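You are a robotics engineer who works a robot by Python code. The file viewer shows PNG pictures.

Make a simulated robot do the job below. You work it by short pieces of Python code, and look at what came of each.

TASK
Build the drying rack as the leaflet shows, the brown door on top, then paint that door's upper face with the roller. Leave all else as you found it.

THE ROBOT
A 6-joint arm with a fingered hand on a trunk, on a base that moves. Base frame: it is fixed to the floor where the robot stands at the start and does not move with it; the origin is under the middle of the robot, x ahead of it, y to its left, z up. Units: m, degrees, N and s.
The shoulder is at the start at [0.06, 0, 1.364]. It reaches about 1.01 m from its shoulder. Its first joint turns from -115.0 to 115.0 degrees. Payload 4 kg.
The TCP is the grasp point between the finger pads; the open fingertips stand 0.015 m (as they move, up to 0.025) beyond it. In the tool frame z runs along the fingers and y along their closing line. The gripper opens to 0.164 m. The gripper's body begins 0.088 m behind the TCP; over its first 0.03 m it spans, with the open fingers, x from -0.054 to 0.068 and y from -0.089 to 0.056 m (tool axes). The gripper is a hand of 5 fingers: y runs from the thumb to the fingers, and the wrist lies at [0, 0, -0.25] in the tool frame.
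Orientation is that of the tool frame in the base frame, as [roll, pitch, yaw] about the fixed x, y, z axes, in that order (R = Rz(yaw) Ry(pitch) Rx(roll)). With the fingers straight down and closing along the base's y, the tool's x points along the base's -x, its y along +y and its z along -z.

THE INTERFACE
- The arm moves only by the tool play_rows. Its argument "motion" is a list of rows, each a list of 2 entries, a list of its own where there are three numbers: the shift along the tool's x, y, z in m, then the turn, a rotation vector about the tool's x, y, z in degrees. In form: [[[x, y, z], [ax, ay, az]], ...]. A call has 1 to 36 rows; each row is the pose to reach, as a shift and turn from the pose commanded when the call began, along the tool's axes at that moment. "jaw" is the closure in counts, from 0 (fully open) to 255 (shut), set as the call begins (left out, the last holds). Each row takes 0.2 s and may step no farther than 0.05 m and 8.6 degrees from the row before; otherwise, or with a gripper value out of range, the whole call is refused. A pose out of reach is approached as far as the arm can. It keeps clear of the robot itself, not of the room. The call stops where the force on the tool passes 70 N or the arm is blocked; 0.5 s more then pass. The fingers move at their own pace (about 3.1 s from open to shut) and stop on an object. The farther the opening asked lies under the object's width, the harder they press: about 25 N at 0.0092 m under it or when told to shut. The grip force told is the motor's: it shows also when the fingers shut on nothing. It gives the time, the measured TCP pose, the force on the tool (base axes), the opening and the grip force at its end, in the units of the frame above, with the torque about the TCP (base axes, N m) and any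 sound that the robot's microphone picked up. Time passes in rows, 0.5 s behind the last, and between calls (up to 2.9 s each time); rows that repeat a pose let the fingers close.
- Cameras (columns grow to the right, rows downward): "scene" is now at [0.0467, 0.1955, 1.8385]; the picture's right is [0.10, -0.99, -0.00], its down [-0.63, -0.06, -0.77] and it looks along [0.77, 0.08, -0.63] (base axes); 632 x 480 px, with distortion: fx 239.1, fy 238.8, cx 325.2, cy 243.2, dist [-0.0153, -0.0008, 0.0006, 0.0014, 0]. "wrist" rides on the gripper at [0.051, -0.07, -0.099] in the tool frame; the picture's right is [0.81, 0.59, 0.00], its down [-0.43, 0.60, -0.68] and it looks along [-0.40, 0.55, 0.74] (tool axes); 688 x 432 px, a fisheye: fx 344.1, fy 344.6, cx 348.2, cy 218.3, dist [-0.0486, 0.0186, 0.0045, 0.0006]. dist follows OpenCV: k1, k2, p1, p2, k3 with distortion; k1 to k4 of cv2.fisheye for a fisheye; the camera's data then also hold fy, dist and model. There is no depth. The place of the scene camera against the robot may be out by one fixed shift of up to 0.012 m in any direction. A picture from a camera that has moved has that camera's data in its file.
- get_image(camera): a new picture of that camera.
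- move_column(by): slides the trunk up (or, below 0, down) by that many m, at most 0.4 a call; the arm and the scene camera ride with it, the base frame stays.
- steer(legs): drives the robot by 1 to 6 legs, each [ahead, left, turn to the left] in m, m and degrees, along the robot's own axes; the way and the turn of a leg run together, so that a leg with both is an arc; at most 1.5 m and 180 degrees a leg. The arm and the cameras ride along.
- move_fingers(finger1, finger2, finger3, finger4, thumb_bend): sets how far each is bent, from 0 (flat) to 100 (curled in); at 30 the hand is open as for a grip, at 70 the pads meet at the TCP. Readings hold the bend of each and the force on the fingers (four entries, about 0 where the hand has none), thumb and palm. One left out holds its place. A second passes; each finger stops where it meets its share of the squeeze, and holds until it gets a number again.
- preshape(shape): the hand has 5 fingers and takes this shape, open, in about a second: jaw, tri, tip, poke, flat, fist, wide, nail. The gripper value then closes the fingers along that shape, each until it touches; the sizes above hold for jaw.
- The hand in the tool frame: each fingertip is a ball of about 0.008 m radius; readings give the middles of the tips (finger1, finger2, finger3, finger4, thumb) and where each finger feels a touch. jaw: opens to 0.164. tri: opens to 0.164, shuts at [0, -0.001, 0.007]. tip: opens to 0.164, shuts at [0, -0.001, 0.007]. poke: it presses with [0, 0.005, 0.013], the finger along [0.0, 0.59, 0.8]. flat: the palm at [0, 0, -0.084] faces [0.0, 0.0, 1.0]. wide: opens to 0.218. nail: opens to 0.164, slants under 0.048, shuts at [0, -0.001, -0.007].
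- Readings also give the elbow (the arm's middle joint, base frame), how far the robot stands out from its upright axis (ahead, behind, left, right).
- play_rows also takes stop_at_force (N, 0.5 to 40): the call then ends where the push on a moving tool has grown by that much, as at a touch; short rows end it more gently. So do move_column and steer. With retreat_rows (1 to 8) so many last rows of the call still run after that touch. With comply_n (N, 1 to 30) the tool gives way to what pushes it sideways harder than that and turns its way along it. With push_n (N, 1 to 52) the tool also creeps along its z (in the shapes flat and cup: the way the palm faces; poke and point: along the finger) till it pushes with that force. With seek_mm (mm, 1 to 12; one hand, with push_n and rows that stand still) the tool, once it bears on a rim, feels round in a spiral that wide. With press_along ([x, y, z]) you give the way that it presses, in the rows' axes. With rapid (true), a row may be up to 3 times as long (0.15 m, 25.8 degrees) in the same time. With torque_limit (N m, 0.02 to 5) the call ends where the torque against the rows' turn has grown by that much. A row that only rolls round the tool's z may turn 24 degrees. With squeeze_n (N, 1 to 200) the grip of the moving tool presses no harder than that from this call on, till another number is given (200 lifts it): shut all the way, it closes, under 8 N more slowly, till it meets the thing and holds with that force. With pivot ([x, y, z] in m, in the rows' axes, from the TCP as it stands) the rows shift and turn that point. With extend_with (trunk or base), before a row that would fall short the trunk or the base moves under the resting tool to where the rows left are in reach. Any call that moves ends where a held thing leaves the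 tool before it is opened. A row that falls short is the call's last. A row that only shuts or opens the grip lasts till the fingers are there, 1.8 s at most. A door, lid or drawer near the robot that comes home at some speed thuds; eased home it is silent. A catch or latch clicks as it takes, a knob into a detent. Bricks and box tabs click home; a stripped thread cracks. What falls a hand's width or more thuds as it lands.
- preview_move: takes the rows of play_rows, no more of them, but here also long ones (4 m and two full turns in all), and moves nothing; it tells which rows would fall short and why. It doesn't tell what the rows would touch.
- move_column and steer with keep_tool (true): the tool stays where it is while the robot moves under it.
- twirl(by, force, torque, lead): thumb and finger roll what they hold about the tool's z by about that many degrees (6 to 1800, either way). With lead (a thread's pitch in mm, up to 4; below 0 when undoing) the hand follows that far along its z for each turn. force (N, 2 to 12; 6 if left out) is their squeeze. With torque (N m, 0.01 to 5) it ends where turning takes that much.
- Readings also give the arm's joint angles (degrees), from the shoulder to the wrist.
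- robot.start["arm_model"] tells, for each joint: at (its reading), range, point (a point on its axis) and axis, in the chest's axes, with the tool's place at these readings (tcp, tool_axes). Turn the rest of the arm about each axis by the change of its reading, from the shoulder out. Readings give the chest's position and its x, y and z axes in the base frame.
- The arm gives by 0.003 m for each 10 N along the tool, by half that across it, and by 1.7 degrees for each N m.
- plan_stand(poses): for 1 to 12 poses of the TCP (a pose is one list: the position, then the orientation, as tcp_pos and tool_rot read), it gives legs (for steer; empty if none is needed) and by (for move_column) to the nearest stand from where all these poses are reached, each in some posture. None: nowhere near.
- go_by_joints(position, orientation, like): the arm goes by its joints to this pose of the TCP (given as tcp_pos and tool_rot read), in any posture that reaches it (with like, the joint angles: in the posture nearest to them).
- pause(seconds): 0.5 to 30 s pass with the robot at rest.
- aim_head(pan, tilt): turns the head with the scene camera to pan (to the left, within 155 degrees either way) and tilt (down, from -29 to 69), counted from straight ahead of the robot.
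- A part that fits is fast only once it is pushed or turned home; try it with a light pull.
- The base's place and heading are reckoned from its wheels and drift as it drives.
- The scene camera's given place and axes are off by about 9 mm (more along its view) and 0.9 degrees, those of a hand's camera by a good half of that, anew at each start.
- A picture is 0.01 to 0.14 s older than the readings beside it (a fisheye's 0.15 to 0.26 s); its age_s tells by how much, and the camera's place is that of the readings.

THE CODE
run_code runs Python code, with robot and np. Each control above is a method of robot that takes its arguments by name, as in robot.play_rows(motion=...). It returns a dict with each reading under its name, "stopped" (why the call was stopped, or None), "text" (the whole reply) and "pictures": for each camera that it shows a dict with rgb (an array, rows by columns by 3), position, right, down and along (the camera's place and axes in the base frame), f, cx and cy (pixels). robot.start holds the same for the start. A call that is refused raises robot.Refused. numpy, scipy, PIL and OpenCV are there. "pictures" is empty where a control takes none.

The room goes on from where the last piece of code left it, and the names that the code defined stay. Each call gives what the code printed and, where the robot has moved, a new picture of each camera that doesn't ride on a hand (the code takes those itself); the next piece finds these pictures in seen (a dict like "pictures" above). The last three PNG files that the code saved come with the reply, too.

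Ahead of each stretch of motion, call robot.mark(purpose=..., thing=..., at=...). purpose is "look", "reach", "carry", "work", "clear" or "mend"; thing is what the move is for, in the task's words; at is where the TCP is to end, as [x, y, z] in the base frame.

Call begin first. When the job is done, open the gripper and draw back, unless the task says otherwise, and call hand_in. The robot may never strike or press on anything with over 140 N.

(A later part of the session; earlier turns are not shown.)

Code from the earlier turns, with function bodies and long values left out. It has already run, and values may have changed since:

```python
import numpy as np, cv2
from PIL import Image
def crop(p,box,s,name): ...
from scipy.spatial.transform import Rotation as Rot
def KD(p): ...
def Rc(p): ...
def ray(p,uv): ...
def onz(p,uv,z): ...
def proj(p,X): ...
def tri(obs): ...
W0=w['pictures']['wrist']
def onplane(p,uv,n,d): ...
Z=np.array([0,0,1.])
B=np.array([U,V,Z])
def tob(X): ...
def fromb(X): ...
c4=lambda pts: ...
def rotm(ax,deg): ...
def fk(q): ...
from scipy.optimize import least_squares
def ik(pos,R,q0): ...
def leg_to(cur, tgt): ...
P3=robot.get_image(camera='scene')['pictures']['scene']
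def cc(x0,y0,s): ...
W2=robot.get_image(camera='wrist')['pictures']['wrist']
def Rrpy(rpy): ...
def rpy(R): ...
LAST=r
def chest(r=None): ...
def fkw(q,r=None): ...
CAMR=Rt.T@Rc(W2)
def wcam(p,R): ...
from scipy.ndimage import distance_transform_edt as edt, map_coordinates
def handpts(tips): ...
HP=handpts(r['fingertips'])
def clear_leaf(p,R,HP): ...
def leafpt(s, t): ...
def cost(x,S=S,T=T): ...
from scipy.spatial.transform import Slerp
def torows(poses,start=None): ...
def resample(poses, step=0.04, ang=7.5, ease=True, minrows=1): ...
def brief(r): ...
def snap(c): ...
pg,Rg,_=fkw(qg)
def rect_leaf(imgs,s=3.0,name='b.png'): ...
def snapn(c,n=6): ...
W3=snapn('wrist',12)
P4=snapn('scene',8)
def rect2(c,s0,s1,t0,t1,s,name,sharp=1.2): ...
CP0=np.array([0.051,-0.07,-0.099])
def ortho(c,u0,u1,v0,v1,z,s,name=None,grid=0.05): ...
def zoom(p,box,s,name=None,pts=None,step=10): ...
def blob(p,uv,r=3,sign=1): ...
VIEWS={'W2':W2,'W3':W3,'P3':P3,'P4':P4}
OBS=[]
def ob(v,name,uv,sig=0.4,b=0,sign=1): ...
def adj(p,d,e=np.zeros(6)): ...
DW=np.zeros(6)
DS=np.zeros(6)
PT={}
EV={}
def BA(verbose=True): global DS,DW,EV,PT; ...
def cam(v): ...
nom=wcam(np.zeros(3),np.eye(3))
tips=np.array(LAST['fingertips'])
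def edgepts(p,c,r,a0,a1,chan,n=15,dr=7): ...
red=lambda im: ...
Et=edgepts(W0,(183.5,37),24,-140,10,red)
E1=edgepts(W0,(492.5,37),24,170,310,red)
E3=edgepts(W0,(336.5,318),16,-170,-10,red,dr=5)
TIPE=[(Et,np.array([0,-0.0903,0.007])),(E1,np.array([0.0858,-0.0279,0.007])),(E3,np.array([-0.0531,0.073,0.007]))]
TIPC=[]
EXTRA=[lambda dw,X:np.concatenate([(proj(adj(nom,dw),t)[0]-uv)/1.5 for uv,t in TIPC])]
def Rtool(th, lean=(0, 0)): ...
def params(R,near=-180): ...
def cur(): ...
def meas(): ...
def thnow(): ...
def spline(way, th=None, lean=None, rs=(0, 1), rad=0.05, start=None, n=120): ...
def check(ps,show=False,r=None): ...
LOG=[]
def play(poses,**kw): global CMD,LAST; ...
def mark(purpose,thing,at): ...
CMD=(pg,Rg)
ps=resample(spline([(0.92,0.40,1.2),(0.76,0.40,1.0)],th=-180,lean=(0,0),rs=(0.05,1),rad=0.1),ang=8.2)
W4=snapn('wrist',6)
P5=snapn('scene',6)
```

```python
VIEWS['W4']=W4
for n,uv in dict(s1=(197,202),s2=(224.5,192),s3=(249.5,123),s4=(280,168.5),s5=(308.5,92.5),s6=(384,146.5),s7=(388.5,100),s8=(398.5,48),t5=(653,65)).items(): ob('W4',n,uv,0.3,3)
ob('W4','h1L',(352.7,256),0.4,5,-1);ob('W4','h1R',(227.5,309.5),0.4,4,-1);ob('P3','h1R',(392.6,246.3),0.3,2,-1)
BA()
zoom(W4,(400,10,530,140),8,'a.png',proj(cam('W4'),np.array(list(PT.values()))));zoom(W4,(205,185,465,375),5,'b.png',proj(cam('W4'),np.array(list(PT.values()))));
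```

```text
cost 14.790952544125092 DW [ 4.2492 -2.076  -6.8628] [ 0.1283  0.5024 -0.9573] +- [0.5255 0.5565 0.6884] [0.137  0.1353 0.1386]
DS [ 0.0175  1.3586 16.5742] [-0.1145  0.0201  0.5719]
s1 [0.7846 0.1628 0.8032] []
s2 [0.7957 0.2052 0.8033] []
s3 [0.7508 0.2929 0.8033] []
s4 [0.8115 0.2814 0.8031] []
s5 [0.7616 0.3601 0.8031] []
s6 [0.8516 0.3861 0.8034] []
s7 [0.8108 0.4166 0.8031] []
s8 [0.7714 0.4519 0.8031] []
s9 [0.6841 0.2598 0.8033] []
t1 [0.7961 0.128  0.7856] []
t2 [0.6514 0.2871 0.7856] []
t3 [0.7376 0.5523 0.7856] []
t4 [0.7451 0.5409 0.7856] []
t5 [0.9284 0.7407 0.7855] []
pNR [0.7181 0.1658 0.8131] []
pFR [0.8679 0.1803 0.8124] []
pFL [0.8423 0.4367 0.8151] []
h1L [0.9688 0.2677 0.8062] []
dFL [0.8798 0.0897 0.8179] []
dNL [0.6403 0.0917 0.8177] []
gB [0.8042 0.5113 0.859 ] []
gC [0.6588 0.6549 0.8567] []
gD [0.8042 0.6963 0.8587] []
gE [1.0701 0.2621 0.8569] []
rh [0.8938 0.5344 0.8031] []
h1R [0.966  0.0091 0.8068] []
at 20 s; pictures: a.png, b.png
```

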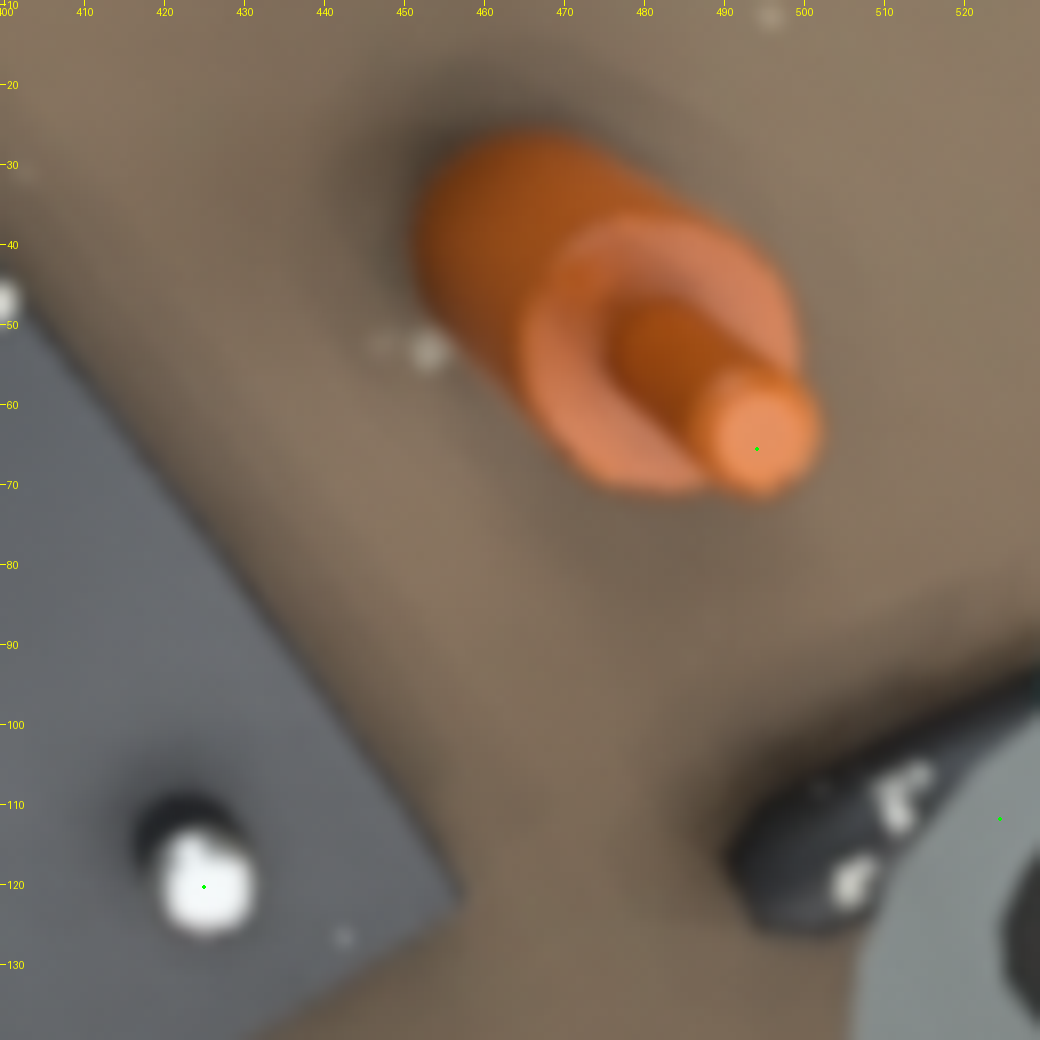

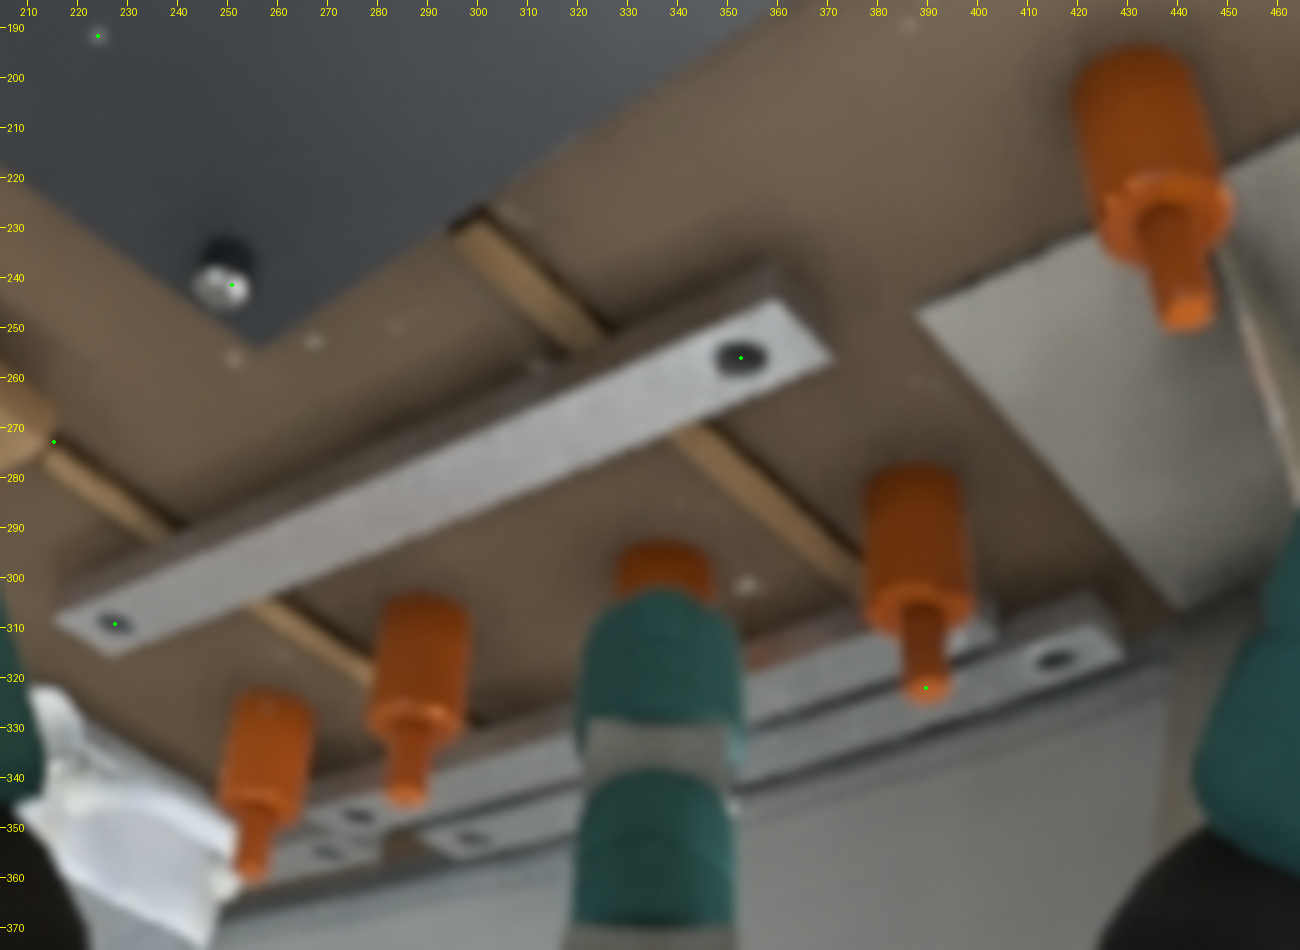

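```python
def img32(c): return c['f32'] if 'f32' in c else c['rgb'].astype(np.float32)
def edge_off(c,uv,nrm,half=3.5,mincon=12):
    im=img32(c);t=np.arange(-half,half+1e-6,0.25)
    xs=uv[:,0,None]+nrm[:,0,None]*t;ys=uv[:,1,None]+nrm[:,1,None]*t
    pr=cv2.remap(im,xs.astype(np.float32),ys.astype(np.float32),cv2.INTER_LINEAR)
    ci=pr[:,:3].mean(1);co=pr[:,-3:].mean(1);d=co-ci;n2=(d**2).sum(1)+1e-6
    al=((pr-ci[:,None])*d[:,None]).sum(2)/n2[:,None]
    off=half-np.clip(al,0,1).mean(1)*2*half
    mono=np.abs(np.diff(al,axis=1)).sum(1)
    ok=(n2>mincon**2)&(mono<1.45)&(uv[:,0]>half)&(uv[:,1]>half)&(uv[:,0]<im.shape[1]-half-1)&(uv[:,1]<im.shape[0]-half-1)
    return off,ok,ci,co
def cyl_sil(c,base,axis,r,h0,h1,n=40):
    # outline of a cylinder as (point, tangent) in 3D
    axis=np.array(axis,float);o=np.array(c['position'])-base;e1=o-axis*(o@axis);D=np.linalg.norm(e1);e1/=D;e2=np.cross(axis,e1)
    a0=np.arccos(min(0.999,r/D));P=[];Tn=[];N=[];K=[]
    for a_ in np.linspace(-a0,a0,n//2):
        e=np.cos(a_)*e1+np.sin(a_)*e2;P.append(base+axis*h0+r*e);Tn.append(np.cross(axis,e));N.append(e*np.sign(o@axis-h0)-axis*0.3);K.append(0)
    for a_ in np.linspace(a0,2*np.pi-a0,n//2):
        e=np.cos(a_)*e1+np.sin(a_)*e2;P.append(base+axis*h1+r*e);Tn.append(np.cross(axis,e));N.append(e+axis*0.3);K.append(1)
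    for sg in (1,-1):
        e=np.cos(a0)*e1+sg*np.sin(a0)*e2
        for h in np.linspace(h0,h1,n//3)[1:-1]: P.append(base+axis*h+r*e);Tn.append(axis);N.append(e);K.append(2)
    P,Tn,N=map(np.array,(P,Tn,N));uv=proj(c,P);t=proj(c,P+Tn*1e-4)-uv;t/=np.linalg.norm(t,axis=1)[:,None];nr=np.c_[t[:,1],-t[:,0]]
    cen=uv.mean(0);nr*=np.sign(((uv-cen)*nr).sum(1))[:,None]
    return uv,nr,np.array(K)
def inpoly(uv,poly,m):
    h=cv2.convexHull(poly.astype(np.float32));return np.array([cv2.pointPolygonTest(h,(float(x),float(y)),True)>-m for x,y in uv])
PEG=np.array([0.014,0.045,0.006,0.073])
def peg_sil(c,base,axis=Z,dim=None,parts='bp'):
    rb,hb,rp,hp=PEG if dim is None else dim
    u1,n1,k1=cyl_sil(c,base,axis,rb,0,hb);u2,n2,k2=cyl_sil(c,base,axis,rp,hb,hp-0.001,24)
    return np.r_[u1,u2],np.r_[n1,n2],len(u1),np.r_[k1,k2]
def orange(col): return (col[:,0]-col[:,1])/(col.sum(1)+10)
def edgefit(cams,model,x0,valid,iters=(5,4,3,3),prior=None,show=None):
    x=np.array(x0,float)
    for half in iters:
        tg=[]
        for c in cams:
            m=model(c,x);uv,nr=m[0],m[1];off,ok,ci,co=edge_off(c,uv,nr,half);ok&=valid(c,m,ci,co,half);tg.append((uv+nr*off[:,None],nr,ok))
        def f(x_):
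            res=[(((model(c,x_)[0]-t[0])*t[1]).sum(1))[t[2]] for c,t in zip(cams,tg)]
            if prior is not None: res.append(prior(x_))
            return np.concatenate(res)
        s=least_squares(f,x,loss='cauchy',f_scale=0.5,x_scale=1e-3,diff_step=None);x=s.x
    if show:
        ims=[]
        for c,t in zip(cams,tg):
            uv=model(c,x)[0];b=np.r_[uv.min(0)-8,uv.max(0)+8].astype(int);ims.append(zoom(c,tuple(int(v) for v in b),400/max(b[2]-b[0],b[3]-b[1]),None,uv[t[2]]))
        show.extend(ims)
    return x,sum(t[2].sum() for t in tg),np.sqrt(np.median(s.fun**2))
def pegvalid(c,m,ci,co,half):
    uv,nr,n1,k=m;ok=(orange(ci)>0.11)&(orange(co)<0.11)&~((co[:,1]-co[:,0])>12)
    ok[:n1]&=~inpoly(uv[:n1],uv[n1:],half*0.8);ok[n1:]&=~inpoly(uv[n1:],uv[:n1],half*0.8);return ok
def sheet(ims,name='a.png',cols=4):
    ims=[i for i in ims if i is not None];rows=-(-len(ims)//cols);w_=max(i.width for i in ims);h_=max(i.height for i in ims)
    o=Image.new('RGB',(w_*min(cols,len(ims)),h_*rows))
    for i,im in enumerate(ims): o.paste(im,((i%cols)*w_,(i//cols)*h_))
    o.save(name)
ZT=0.786
SH=[None]
for nm,xy,vs in (('B',(0.8042,0.5113),('W4','W3')),('E',(1.070,0.262),('W4','W2')),('F',(0.96,0.388),('W4',))):
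    pr=(lambda x:np.r_[(x[2]-ZT)/0.0002]) if len(vs)==1 else None
    x,n_,rms=edgefit([cam(v) for v in vs],lambda c,x:peg_sil(c,fromb(x[:3]),Z,x[3:]),np.r_[xy,ZT,PEG],pegvalid,prior=pr,show=SH);print(nm,x,n_,rms)
sheet(SH,cols=3)
```

```text
B [0.8028 0.5123 0.7865 0.0154 0.0457 0.0064 0.0725] 126 0.08438180584449512
E [1.0711 0.2615 0.7855 0.0155 0.0443 0.0064 0.0736] 141 0.1820467968970302
F [0.9623 0.3885 0.786  0.0153 0.0452 0.0063 0.0734] 70 0.06581541118106372
at 20 s; pictures: a.png
```

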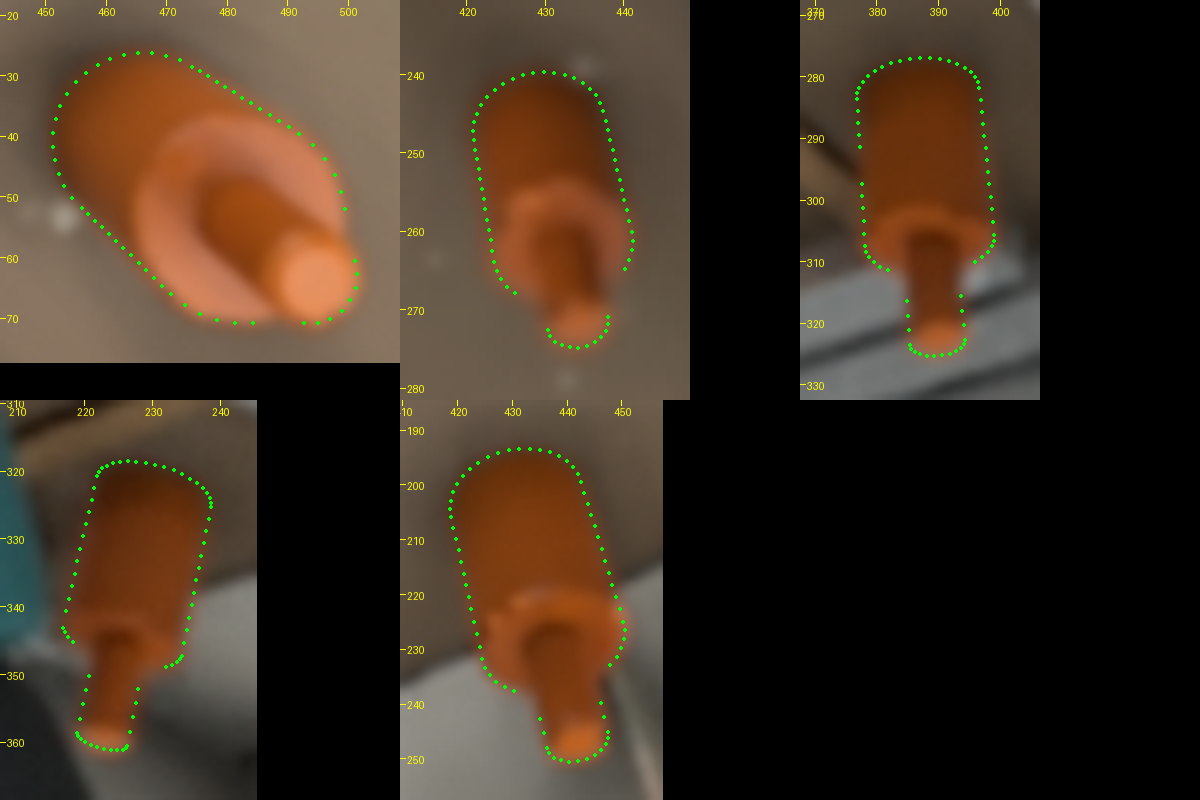

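```python
PEG=np.array([0.0153,0.045,0.0063,0.073])
SH=[None]
def pinvalid(c,m,ci,co,half): return ~((co[:,1]-co[:,0])>14)&(np.abs(ci.mean(1)-co.mean(1))>15)
PIN={}
for nm,vs in (('pFL',('W4','W2','W3')),('pFR',('W4','W2')),('pNR',('W2',))):
    x,n_,rms=edgefit([cam(v) for v in vs],lambda c,x:cyl_sil(c,fromb([x[0],x[1],0.802]),Z,0.006,0,x[2]),np.r_[tob(PT[nm])[:2],0.011],pinvalid,iters=(3,2.5,2.5),show=SH);print(nm,x,n_,rms);PIN[nm]=x[:2]
sheet(SH,cols=3)
print(np.linalg.norm(PIN['pFL']-PIN['pFR']),np.linalg.norm(PIN['pNR']-PIN['pFR']))
PG={}
def fitpeg(cams,xy,z=None,show=None,iters=(5,4,3,3)):
    z=ZT if z is None else z
    x,n_,rms=edgefit(cams,lambda c,x:peg_sil(c,fromb([x[0],x[1],z])),xy,pegvalid,show=show,iters=iters);return x,n_,round(rms,2)
SH=[None]
for nm,uv in dict(E2=(357.9,231),E3=(375.5,231.4),E4=(392.9,226.4),A=(300.4,309.4),G=(411.6,246.4)).items():
    xy=tob(onz(cam('P3'),[uv],0.858)[0])[:2]
    x=fitpeg([cam('P3')],xy,iters=(2,2));print(nm,xy,x);PG[nm]=x[0]
    if nm in('E3','E4'):
        x=fitpeg([cam('W4')],x[0],show=SH);print(nm,x);PG[nm]=x[0]
PG.update(B=np.array([0.8028,0.5123]),E1=np.array([1.0711,0.2615]),F=np.array([0.9623,0.3885]),C=tob(PT['gC'])[:2],D=tob(PT['gD'])[:2])
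```

```text
pFL [0.8416 0.4365 0.0134] 128 0.289243792232733
pFR [0.8662 0.1792 0.0122] 111 0.23945888867311438
pNR [0.7172 0.1646 0.0137] 55 0.2684277482021082
0.2584423317997952 0.14974567718003517
E2 [1.0547 0.1789] (array([1.0567, 0.1774]), np.int64(45), np.float64(0.05))
E3 [1.0377 0.0894] (array([1.0397, 0.0881]), np.int64(41), np.float64(0.02))
E3 (array([1.0404, 0.0871]), np.int64(69), np.float64(0.15))
E4 [ 1.0571 -0.011 ] (array([ 1.0605, -0.0135]), np.int64(51), np.float64(0.06))
E4 (array([ 1.0617, -0.0148]), np.int64(72), np.float64(0.17))
A [0.6759 0.5129] (array([0.6739, 0.5136]), np.int64(50), np.float64(0.13))
G [ 0.9152 -0.0593] (array([ 0.9146, -0.0609]), np.int64(51), np.float64(0.13))
at 20 s; pictures: a.png
```

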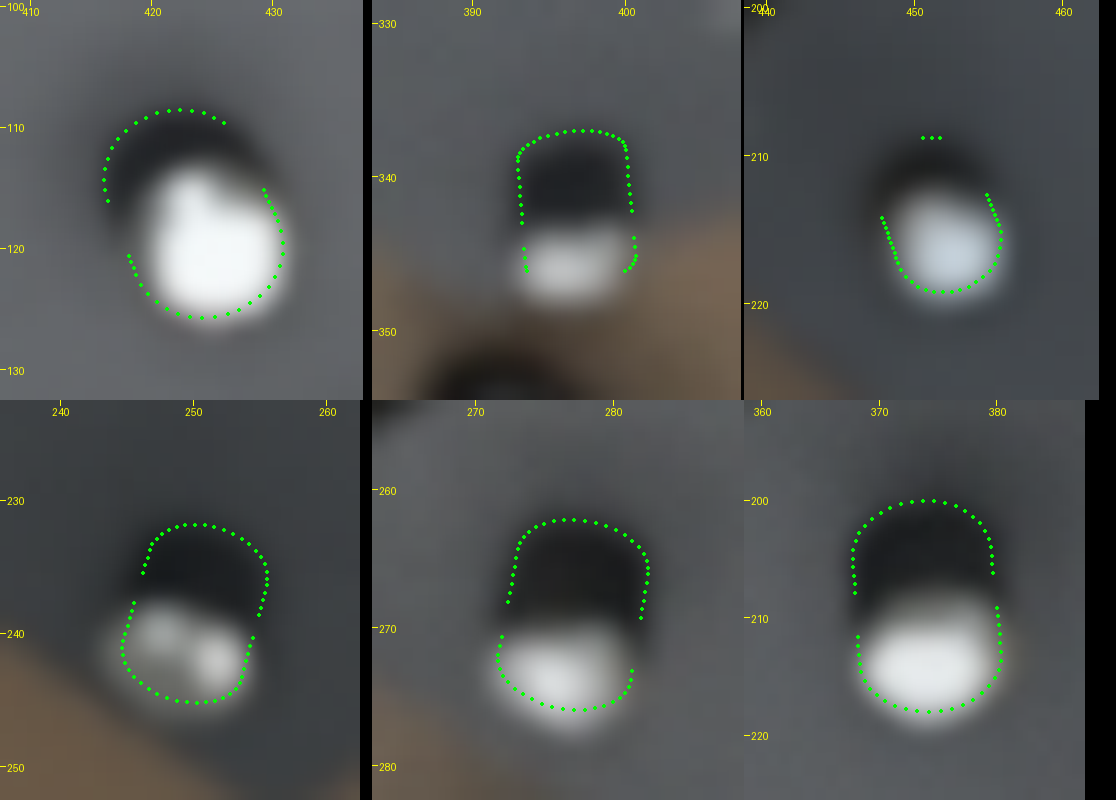

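```python
TM=[np.eye(3),np.zeros(3)]
def meas(): return TM[0]@np.array(LAST['tcp_pos'])+TM[1],TM[0]@Rrpy(LAST['tool_rot'])
def chest(r=None):
    r=r or LAST;C=np.array(r['chest axes']).T
    h=np.radians(r['robot x, y, heading'][2])
    if C[1,0]*np.sin(h)<0: C=C.T
    return TM[0]@np.array(r['chest position'])+TM[1],TM[0]@C
def xf(p,Rm,tm):
    q=dict(p);q['position']=Rm@np.array(p['position'])+tm
    for k in ('right','down','along'): q[k]=Rm@np.array(p[k])
    return q
def snap(c): return xf(robot.get_image(camera=c)['pictures'][c],*TM)
def mark(purpose,thing,at): robot.mark(purpose=purpose,thing=thing,at=[float(x) for x in TM[0].T@(fromb(at)-TM[1])])
def brief(r):
    print('t',r['t'],'stopped',r['stopped'],'tcp',tob(meas()[0]),'th,lean',np.round(np.r_[params(meas()[1])],1),'F',tob(r['force']).round(1),'T',tob(r['ft_torque']).round(2),'w',r['grip_width'],'gf',r['grip_force'],'ff',r['finger forces'],'q',r['joint angles'])
    known=('t:','tcp_pos','tool_rot','force','ft_torque','grip_','shape','bend','finger forces','fingertips','joint angles','elbow','trunk travel','robot x','stands out','chest','head pan','joints allow')
    for l in r['text'].split('\n'):
        if not l.startswith(known): print('  >',l)
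def do(fn,keep=False,**kw):
    global LAST,CMD
    LAST=fn(**kw);brief(LAST)
    if not keep: CMD=None
    return LAST
def feats(c,maxres=2.5):
    out=[]
    for n in PT:
        if n[0] in 'st' or n in GOOD:
            uv=proj(c,PT[n])[0]
            if 8<uv[0]<c['rgb'].shape[1]-8 and 8<uv[1]<c['rgb'].shape[0]-8: out.append((n,uv))
    return out
GOOD=[]
mark('reach','the first spacer',(0.82,0.27,0.97))
do(robot.preshape,shape='jaw')
do(robot.steer,legs=[[0.058,-0.13,0]])
do(robot.move_column,by=-0.09)
print(tob(chest()[0]),LAST['robot x, y, heading'],LAST['stands out'])
W5=snapn('wrist',5);P6=snapn('scene',6)
zoom(W5,(0,0,688,432),2,'a.png',proj(cam(W5),np.array(list(PT.values()))),20);crop(P6,(190,170,520,360),4,'b.png')
```

```text
t 21.3 stopped None tcp [0.7594 0.3997 1.0012] th,lean [-180.     0.1   -0.1] F [ 0.1 -0.2  0.3] T [0.03 0.02 0.01] w 0.1639 gf 0.1 ff [0.0, 0.0, 0.1, 0.1, 0.0, 0.1] q [-13.2, 41.9, 0.0, 112.5, -0.2, 25.4, 13.0]
t 23.1 stopped None tcp [0.8179 0.2662 1.0012] th,lean [-180.     0.1   -0.1] F [0.2 0.2 0.4] T [0.   0.02 0.02] w 0.1639 gf 0.1 ff [0.1, 0.1, 0.1, 0.0, 0.0, 0.0] q [-13.1, 41.9, 0.0, 112.5, -0.2, 25.5, 13.0]
t 24.8 stopped None tcp [0.8176 0.2676 0.9122] th,lean [-180.     0.1   -0.1] F [ 0.3  0.6 -0.5] T [ 0.01 -0.01 -0.01] w 0.1639 gf 0.0 ff [0.0, 0.0, 0.0, 0.1, 0.0, 0.0] q [-13.2, 42.1, 0.0, 112.4, -0.2, 25.3, 13.0]
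[0.2943 0.162  1.2749] [0.334, 0.0465, -22.0] [0.609, 0.351, 0.314, 0.308]
at 25 s; pictures: scene, a.png, b.png
```

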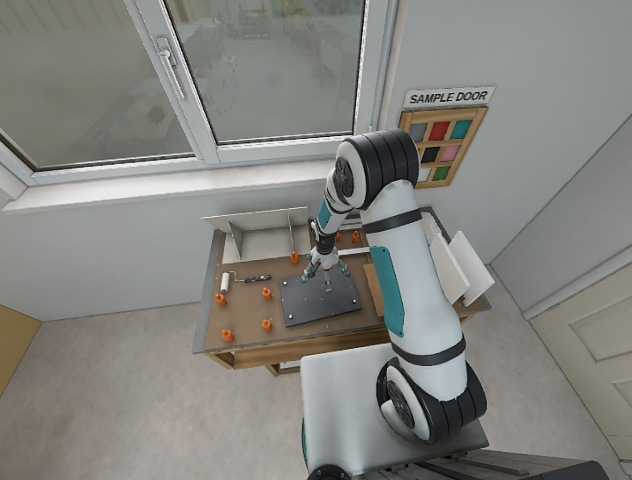

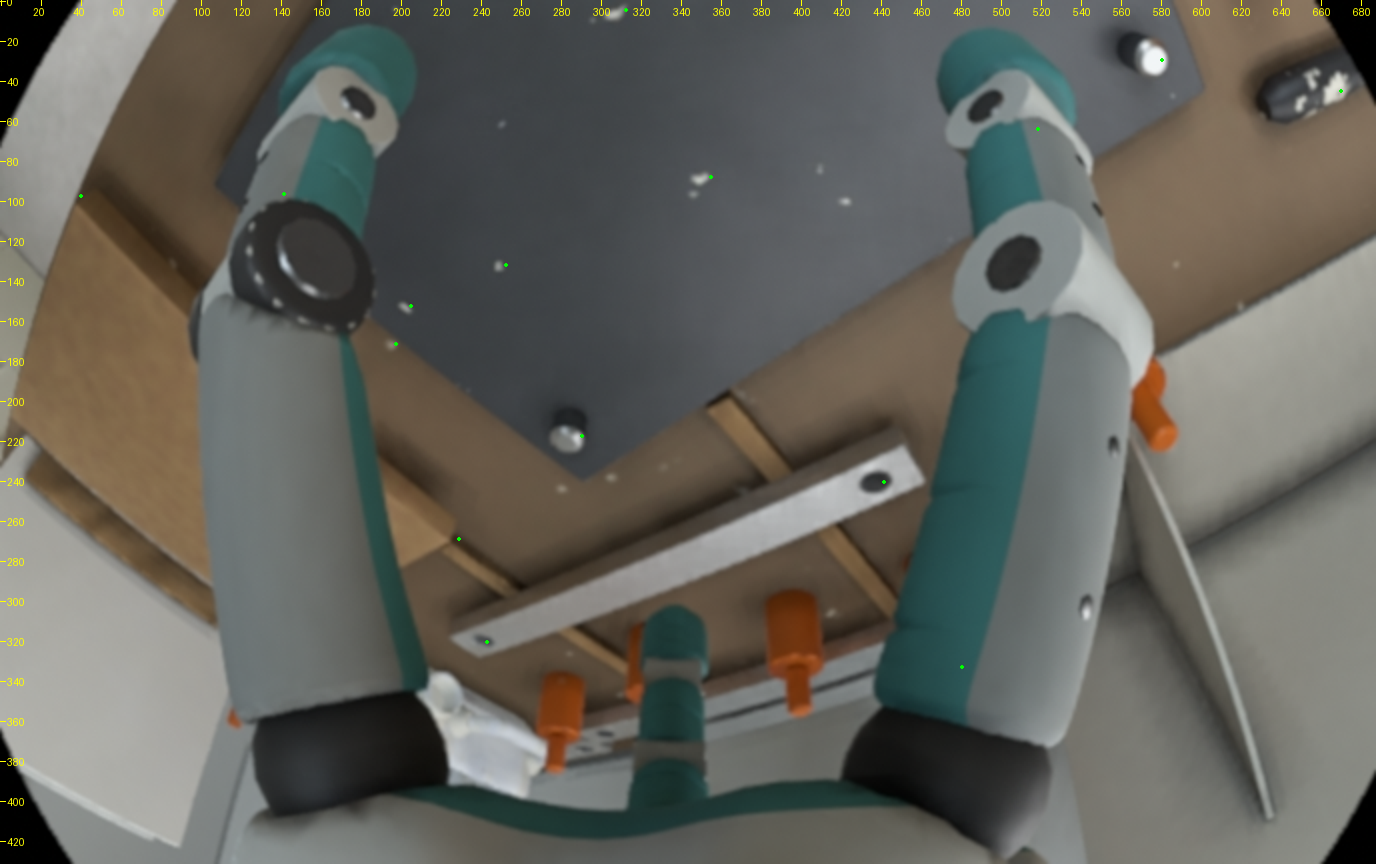

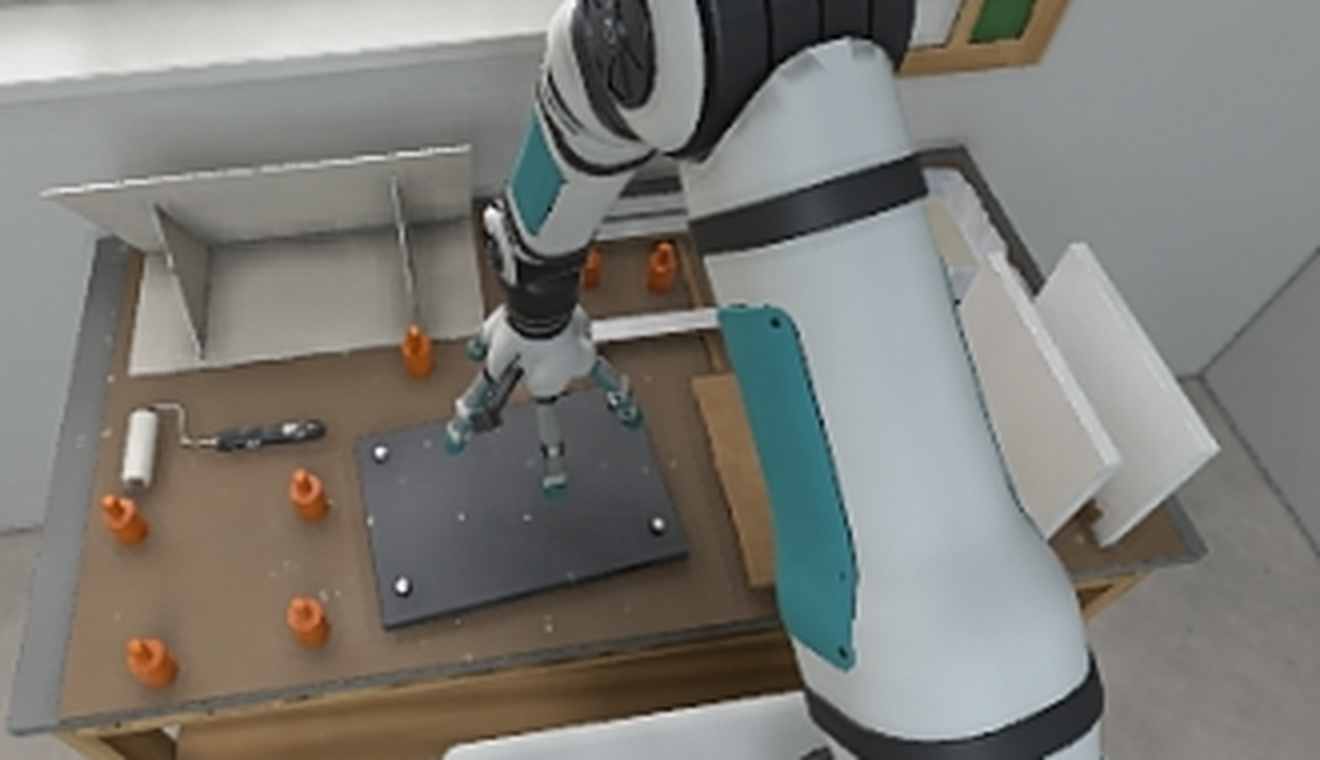

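```python
def reloc(items,apply=True,dz=False):
    # items: list of (view, [(X,uv,sig)]) ; planar correction about the TCP
    global TM,CMD
    c0=meas()[0]
    def T(x):
        Rm=Rot.from_rotvec([0,0,x[2]]).as_matrix();return Rm,c0-Rm@c0+np.array([x[0],x[1],0])
    def f(x):
        res=[x[:2]/0.02,[x[2]/0.02]]
        for i,(v,o) in enumerate(items):
            e=x[3+6*i:9+6*i];c=adj(cam(xf(v,*T(x))),np.zeros(6),e);res+=[e[:3]/0.0008,e[3:]/0.002]
            res.append(((proj(c,np.array([a[0] for a in o]))-np.array([a[1] for a in o]))/np.array([a[2] for a in o])[:,None]).ravel())
        return np.concatenate(res)
    s=least_squares(f,np.zeros(3+6*len(items)),loss='soft_l1',x_scale=1e-3);x=s.x
    print('reloc',tob(np.r_[x[:2],0])[:2]*1000,np.degrees(x[2]),'cost',round(s.cost,1),[ (tob(x[3+6*i:6+6*i]*1000).round(1),np.degrees(x[6+6*i:9+6*i]).round(2)) for i in range(len(items))])
    Rm,tm=T(x)
    if apply:
        TM=[Rm@TM[0],Rm@TM[1]+tm]
        if CMD is not None: CMD=(Rm@CMD[0]+tm,Rm@CMD[1])
    return [xf(v,Rm,tm) for v,o in items],[x[3+6*i:9+6*i] for i in range(len(items))]
oW=[(PT[n],blob(W5,uv,4,sg),0.5) for n,uv,sg in (('s1',(202,153),1),('s2',(248.5,132),1),('s4',(349,88.5),1),('t1',(195,171),1))]+[(PT['h1L'],blob(W5,(436.5,240),7,-1),0.5),(PT['h1R'],blob(W5,(240.5,319.5),5,-1),0.5)]
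oP=[]
for n in ('s1','s3','s5','s8','t5','pNR','pFL'):
    uv=proj(cam(P6),PT[n])[0];b=blob(P6,uv,2);print(n,np.round(b-uv,1));oP.append((PT[n],b,0.4))
(W5,P6),ee=reloc([(W5,oW),(P6,oP)])
VIEWS['W5']=W5;EV['W5']=ee[0];VIEWS['P6']=P6;EV['P6']=ee[1]
SH=[None]
for nm in ('E2','E4'): print(nm,PG[nm],fitpeg([cam('W5')],PG[nm],show=SH))
for nm in ('pFL','pFR'):
    print(nm,PIN[nm],edgefit([cam('W5')],lambda c,x:cyl_sil(c,fromb([x[0],x[1],0.802]),Z,0.006,0,x[2]),np.r_[PIN[nm],0.013],pinvalid,iters=(3,2.5,2.5),show=SH))
sheet(SH)
```

```text
s1 [ 0.7 -0.3]
s3 [ 0.5 -0.2]
s5 [ 0.8 -0.2]
s8 [ 0.5 -0.4]
t5 [ 0.7 -0.6]
pNR [ 0.9 -0.7]
pFL [ 0.5 -0.5]
reloc [0.7347 3.5255] -0.05700684214028875 cost 2.9 [(array([0.2, 0.1, 0.8]), array([-0.07, -0.02, -0.03])), (array([-0.2, -0.1, -0.1]), array([0.  , 0.1 , 0.02]))]
E2 [1.0567 0.1774] (array([1.059, 0.175]), np.int64(70), np.float64(0.15))
E4 [ 1.0617 -0.0148] (array([ 1.0603, -0.0143]), np.int64(72), np.float64(0.15))
pFL [0.8416 0.4365] (array([0.8418, 0.436 , 0.0142]), np.int64(54), np.float64(0.36396365003335085))
pFR [0.8662 0.1792] (array([0.8657, 0.179 , 0.0143]), np.int64(51), np.float64(0.15342859476985715))
at 25 s; pictures: a.png
```

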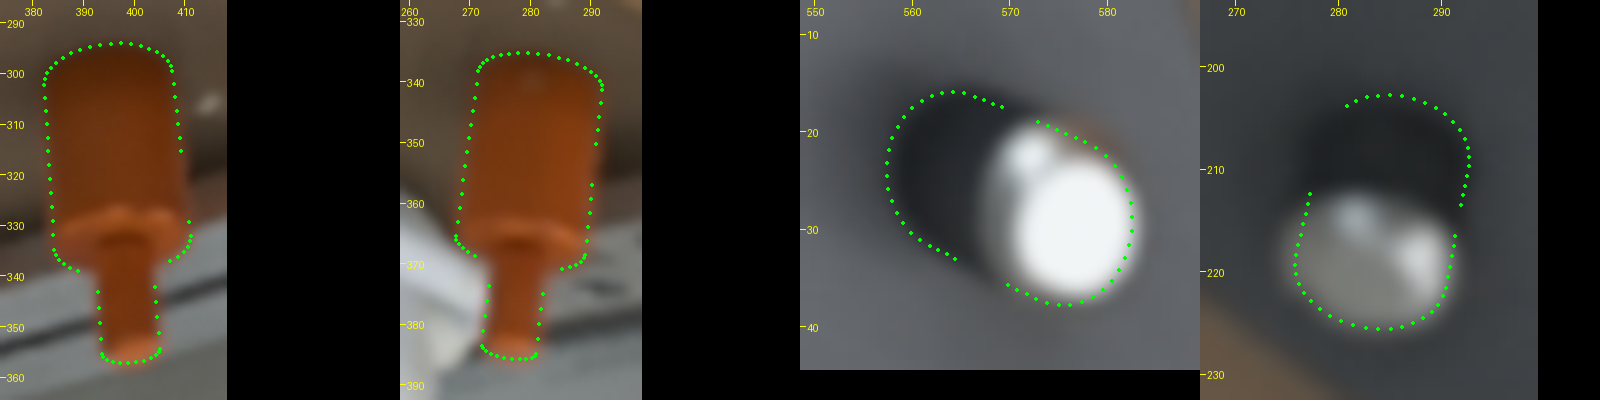

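```python
PG['E2']=np.array([1.0585,0.1755]);PG['E4']=np.array([1.0608,-0.0145])
CMD=(meas()[0],meas()[1])
mark('reach','spacer 1 of the first tier',np.r_[PG['E2'],0.83])
ps=resample(spline([np.r_[PG['E2'],0.905],np.r_[PG['E2'],0.885]],th=-180,lean=(0,0)),step=0.03);check(ps)
play(ps,jaw=160)
print(LAST['fingertips'],LAST['bend'])
W6=snapn('wrist',4);zoom(W6,(0,0,688,432),2,'a.png',peg_sil(cam(W6),fromb(np.r_[PG['E2'],ZT]))[0],20);
```

```text
rows 11 ik err 0.0 q min [-12.  43.   0.  50.  -0.  27.   1.] max [ -1.  74.   0. 109.   0.  56.  12.]
t 27.3 stopped None tcp [1.0593 0.1744 0.8834] th,lean [-180.1   -0.    -0.1] F [-0.7 -1.2 -0.7] T [0.03 0.02 0.01] w 0.0632 gf 0.0 ff [0.0, 0.1, 0.1, 0.1, 0.0, 0.0] q [-1.1, 73.6, 0.0, 51.6, -0.1, 54.6, 0.8]
  meas-cmd mm [ 0.8 -1.1 -1.6] deg [-0.1   0.   -0.06]
[[0.0349, -0.0113, 0.006], [0.0219, 0.0302, 0.0062], [-0.0218, 0.0305, 0.0068], [-0.0351, -0.0109, 0.006], [-0.0002, -0.041, 0.0053]] [56.0, 56.0, 56.0, 56.0, 54.0]
at 27 s; pictures: scene, a.png
```

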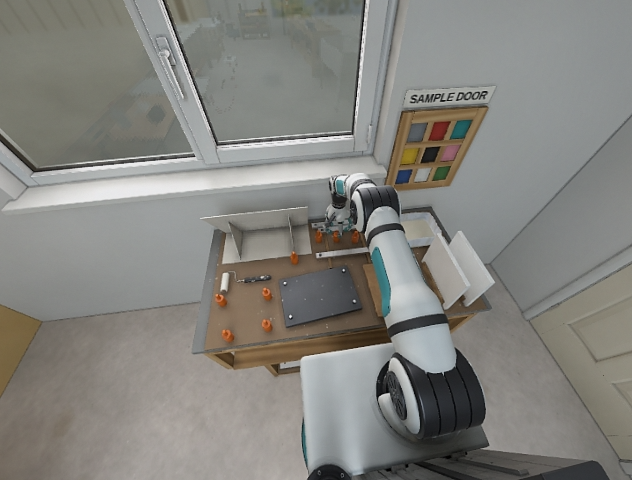

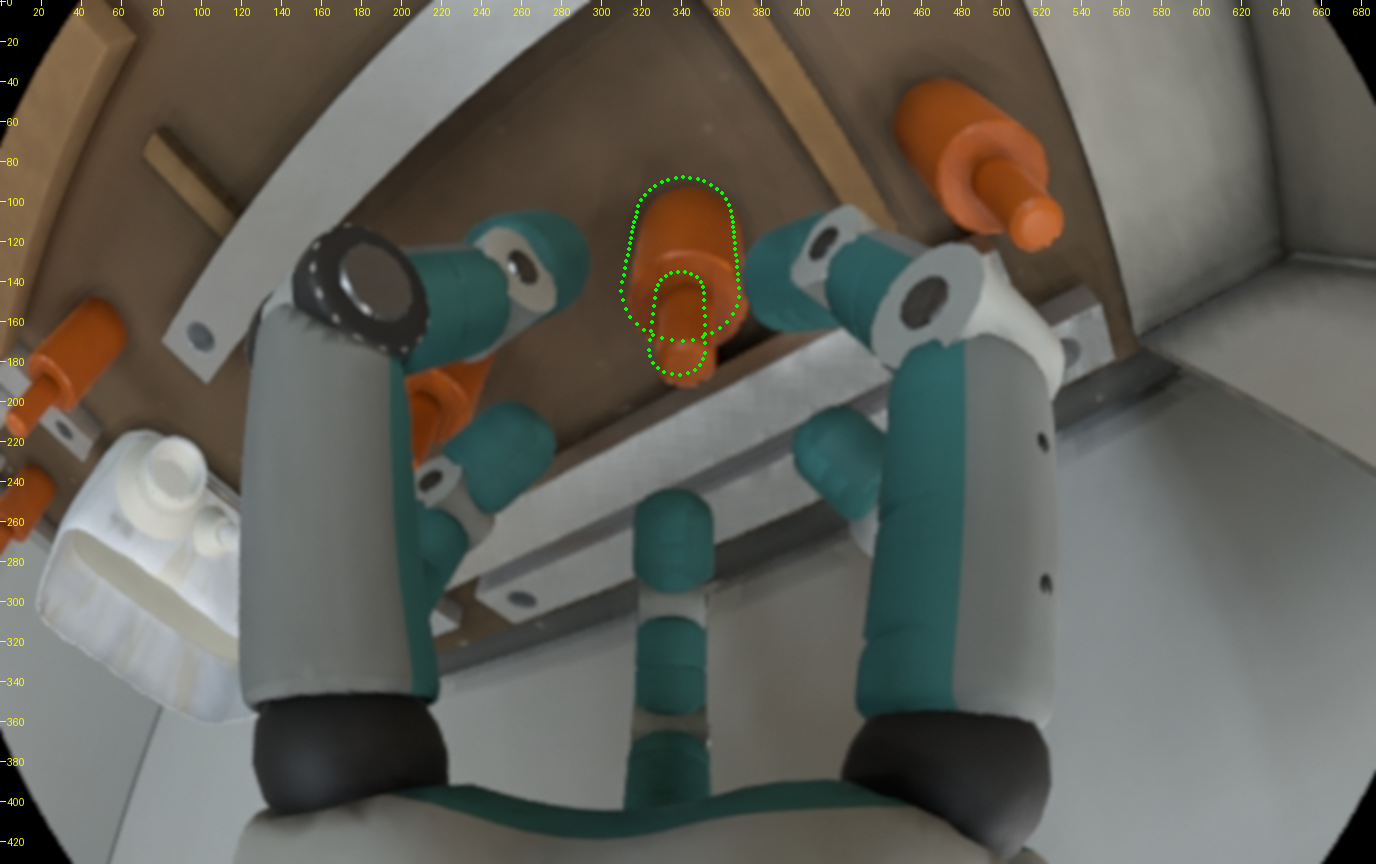

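```python
W6b=snapn('wrist',4);print(np.abs(W6b['f32']-W6['f32']).mean(),W6b['position']-W6['position'])
W6=W6b;SH=[None]
for nm in ('E2','E1','E4'):
    xy=PG[nm]+[0.002,0]
    a_=fitpeg([cam(W6)],xy,show=SH,iters=(7,6,4,3));print(nm,PG[nm],a_)
    print('  free z',edgefit([cam(W6)],lambda c,x:peg_sil(c,fromb(x)),np.r_[a_[0],ZT],pegvalid))
    print('  with W5/W4',edgefit([cam(W6),cam('W5' if nm!='E1' else 'W4')],lambda c,x:peg_sil(c,fromb(x)),np.r_[a_[0],ZT],pegvalid))
print('h1R',tob(PT['h1R']),tob(onz(cam(W6),[blob(W6,(100,168),9,-1)],PT['h1R'][2])))
Rm=meas()[1];print('tcp from cam',tob(W6['position']-Rm@CP0),'meas',tob(meas()[0]),'cmd',tob(CMD[0]),'fk',tob(fkw(LAST['joint angles'])[0]))
sheet(SH)
```

```text
1.3031535 [0. 0. 0.]
E2 [1.0585 0.1755] (array([1.0625, 0.1749]), np.int64(56), np.float64(0.26))
  free z (array([1.062 , 0.1753, 0.7872]), np.int64(58), np.float64(0.24799278848445572))
  with W5/W4 (array([1.0633, 0.1734, 0.7833]), np.int64(115), np.float64(0.24553339624790765))
E1 [1.0711 0.2615] (array([1.0734, 0.2615]), np.int64(59), np.float64(0.21))
  free z (array([1.073 , 0.2613, 0.7868]), np.int64(63), np.float64(0.22143846708810777))
  with W5/W4 (array([1.0732, 0.2614, 0.7859]), np.int64(127), np.float64(0.30379829700816535))
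numpy/_core/fromnumeric.py:3860: RuntimeWarning: Mean of empty slice.
  return _methods._mean(a, axis=axis, dtype=dtype,
numpy/_core/_methods.py:144: RuntimeWarning: invalid value encountered in scalar divide
  ret = ret.dtype.type(ret / rcount)
E4 [ 1.0608 -0.0145] (array([ 1.0628, -0.0145]), np.int64(0), np.float64(nan))
  free z (array([ 1.0628, -0.0145,  0.786 ]), np.int64(0), np.float64(nan))
  with W5/W4 (array([ 1.0606, -0.0145,  0.7858]), np.int64(72), np.float64(0.15123876214424747))
h1R [0.966  0.0091 0.8068] [[0.9693 0.0102 0.8068]]
tcp from cam [1.0596 0.1739 0.8831] meas [1.0593 0.1744 0.8834] cmd [1.0585 0.1755 0.885 ] fk [1.0568 0.1727 0.8842]
at 27 s; pictures: a.png
```

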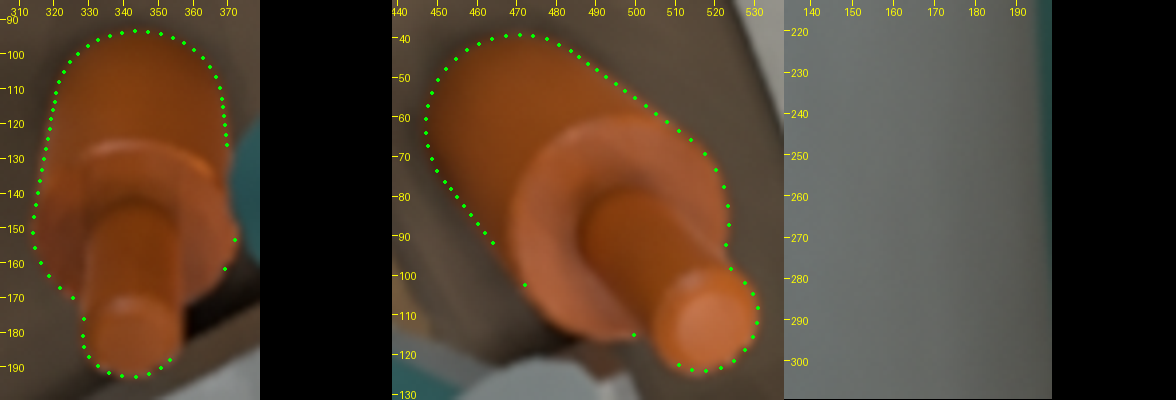

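```python
def tcp_cam(Wv):
    R=Rc(Wv)@CAMR0.T;return np.array(Wv['position'])-R@CP0,R
from scipy.linalg import polar
CAMR0=Rot.from_matrix([Rrpy(robot.start['tool_rot']).T@Rc(W0),CAMR,Rrpy([-167.6,-3.5,-123.3]).T@Rc(W3),Rrpy([179.9,0.1,68.5]).T@Rc(W4)]).mean().as_matrix()
def line(to,n=None,step=0.02,R=None):
    p0,R0=cur();p1=fromb(to);R=R0 if R is None else R
    sl=Slerp([0,1],Rot.from_matrix([R0,R]))
    return resample([(p0+(p1-p0)*t,sl(t).as_matrix()) for t in np.linspace(0,1,10)],step=step,minrows=n or 1)
def hold(n=1): return [cur()]*n
d=np.array([1.0625,0.1749])-tob(tcp_cam(W6)[0])[:2]+[0.001,0]
g=np.r_[tob(CMD[0])[:2]+d,0.8295];print(g)
mark('reach','spacer 1 of the first tier',g)
play(resample(spline([np.r_[g[:2],0.865],g]),step=0.018),jaw=172)
play(hold(1),jaw=255)
print(LAST['fingertips'],LAST['bend'])
W7=snapn('wrist',3);zoom(W7,(120,60,560,400),3,'a.png',None,20);
```

```text
[1.0625 0.1765 0.8295]
t 28.8 stopped None tcp [1.0622 0.1764 0.8283] th,lean [-180.1    0.1   -0.1] F [-0.4 -0.4  0. ] T [ 0.01 -0.01 -0.02] w 0.0524 gf 0.0 ff [0.0, 0.0, 0.1, 0.0, 0.0, 0.0] q [-1.2, 82.4, 0.0, 43.1, -0.1, 54.3, 0.9]
  meas-cmd mm [-0.4 -0.1 -1.2] deg [-0.1  -0.1  -0.06]
t 30.4 stopped None tcp [1.0619 0.1764 0.828 ] th,lean [-180.1    0.1   -0.1] F [0.5 0.1 0. ] T [-0.04  0.02  0.02] w 0.0272 gf 24.9 ff [23.2, 23.7, 23.5, 23.6, 23.2, 0.0] q [-1.2, 82.3, 0.0, 43.2, -0.1, 54.2, 0.9]
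  > mean force: [-0.01, 0.03, 0.18]
  > touch: [[0.0149, -0.0048, 0.0057], [0.0095, 0.0141, 0.0052], [-0.0106, 0.0134, 0.0063], [-0.014, -0.0052, 0.0063], [0.0013, -0.015, 0.0067]]
  meas-cmd mm [-0.6 -0.1 -1.5] deg [-0.1  -0.1  -0.06]
[[0.0196, -0.0062, 0.0057], [0.0123, 0.0178, 0.0057], [-0.0134, 0.0174, 0.0063], [-0.0188, -0.0058, 0.0054], [-0.0002, -0.0193, 0.0051]] [64.0, 64.0, 64.0, 65.0, 63.0]
at 30 s; pictures: scene, a.png
```

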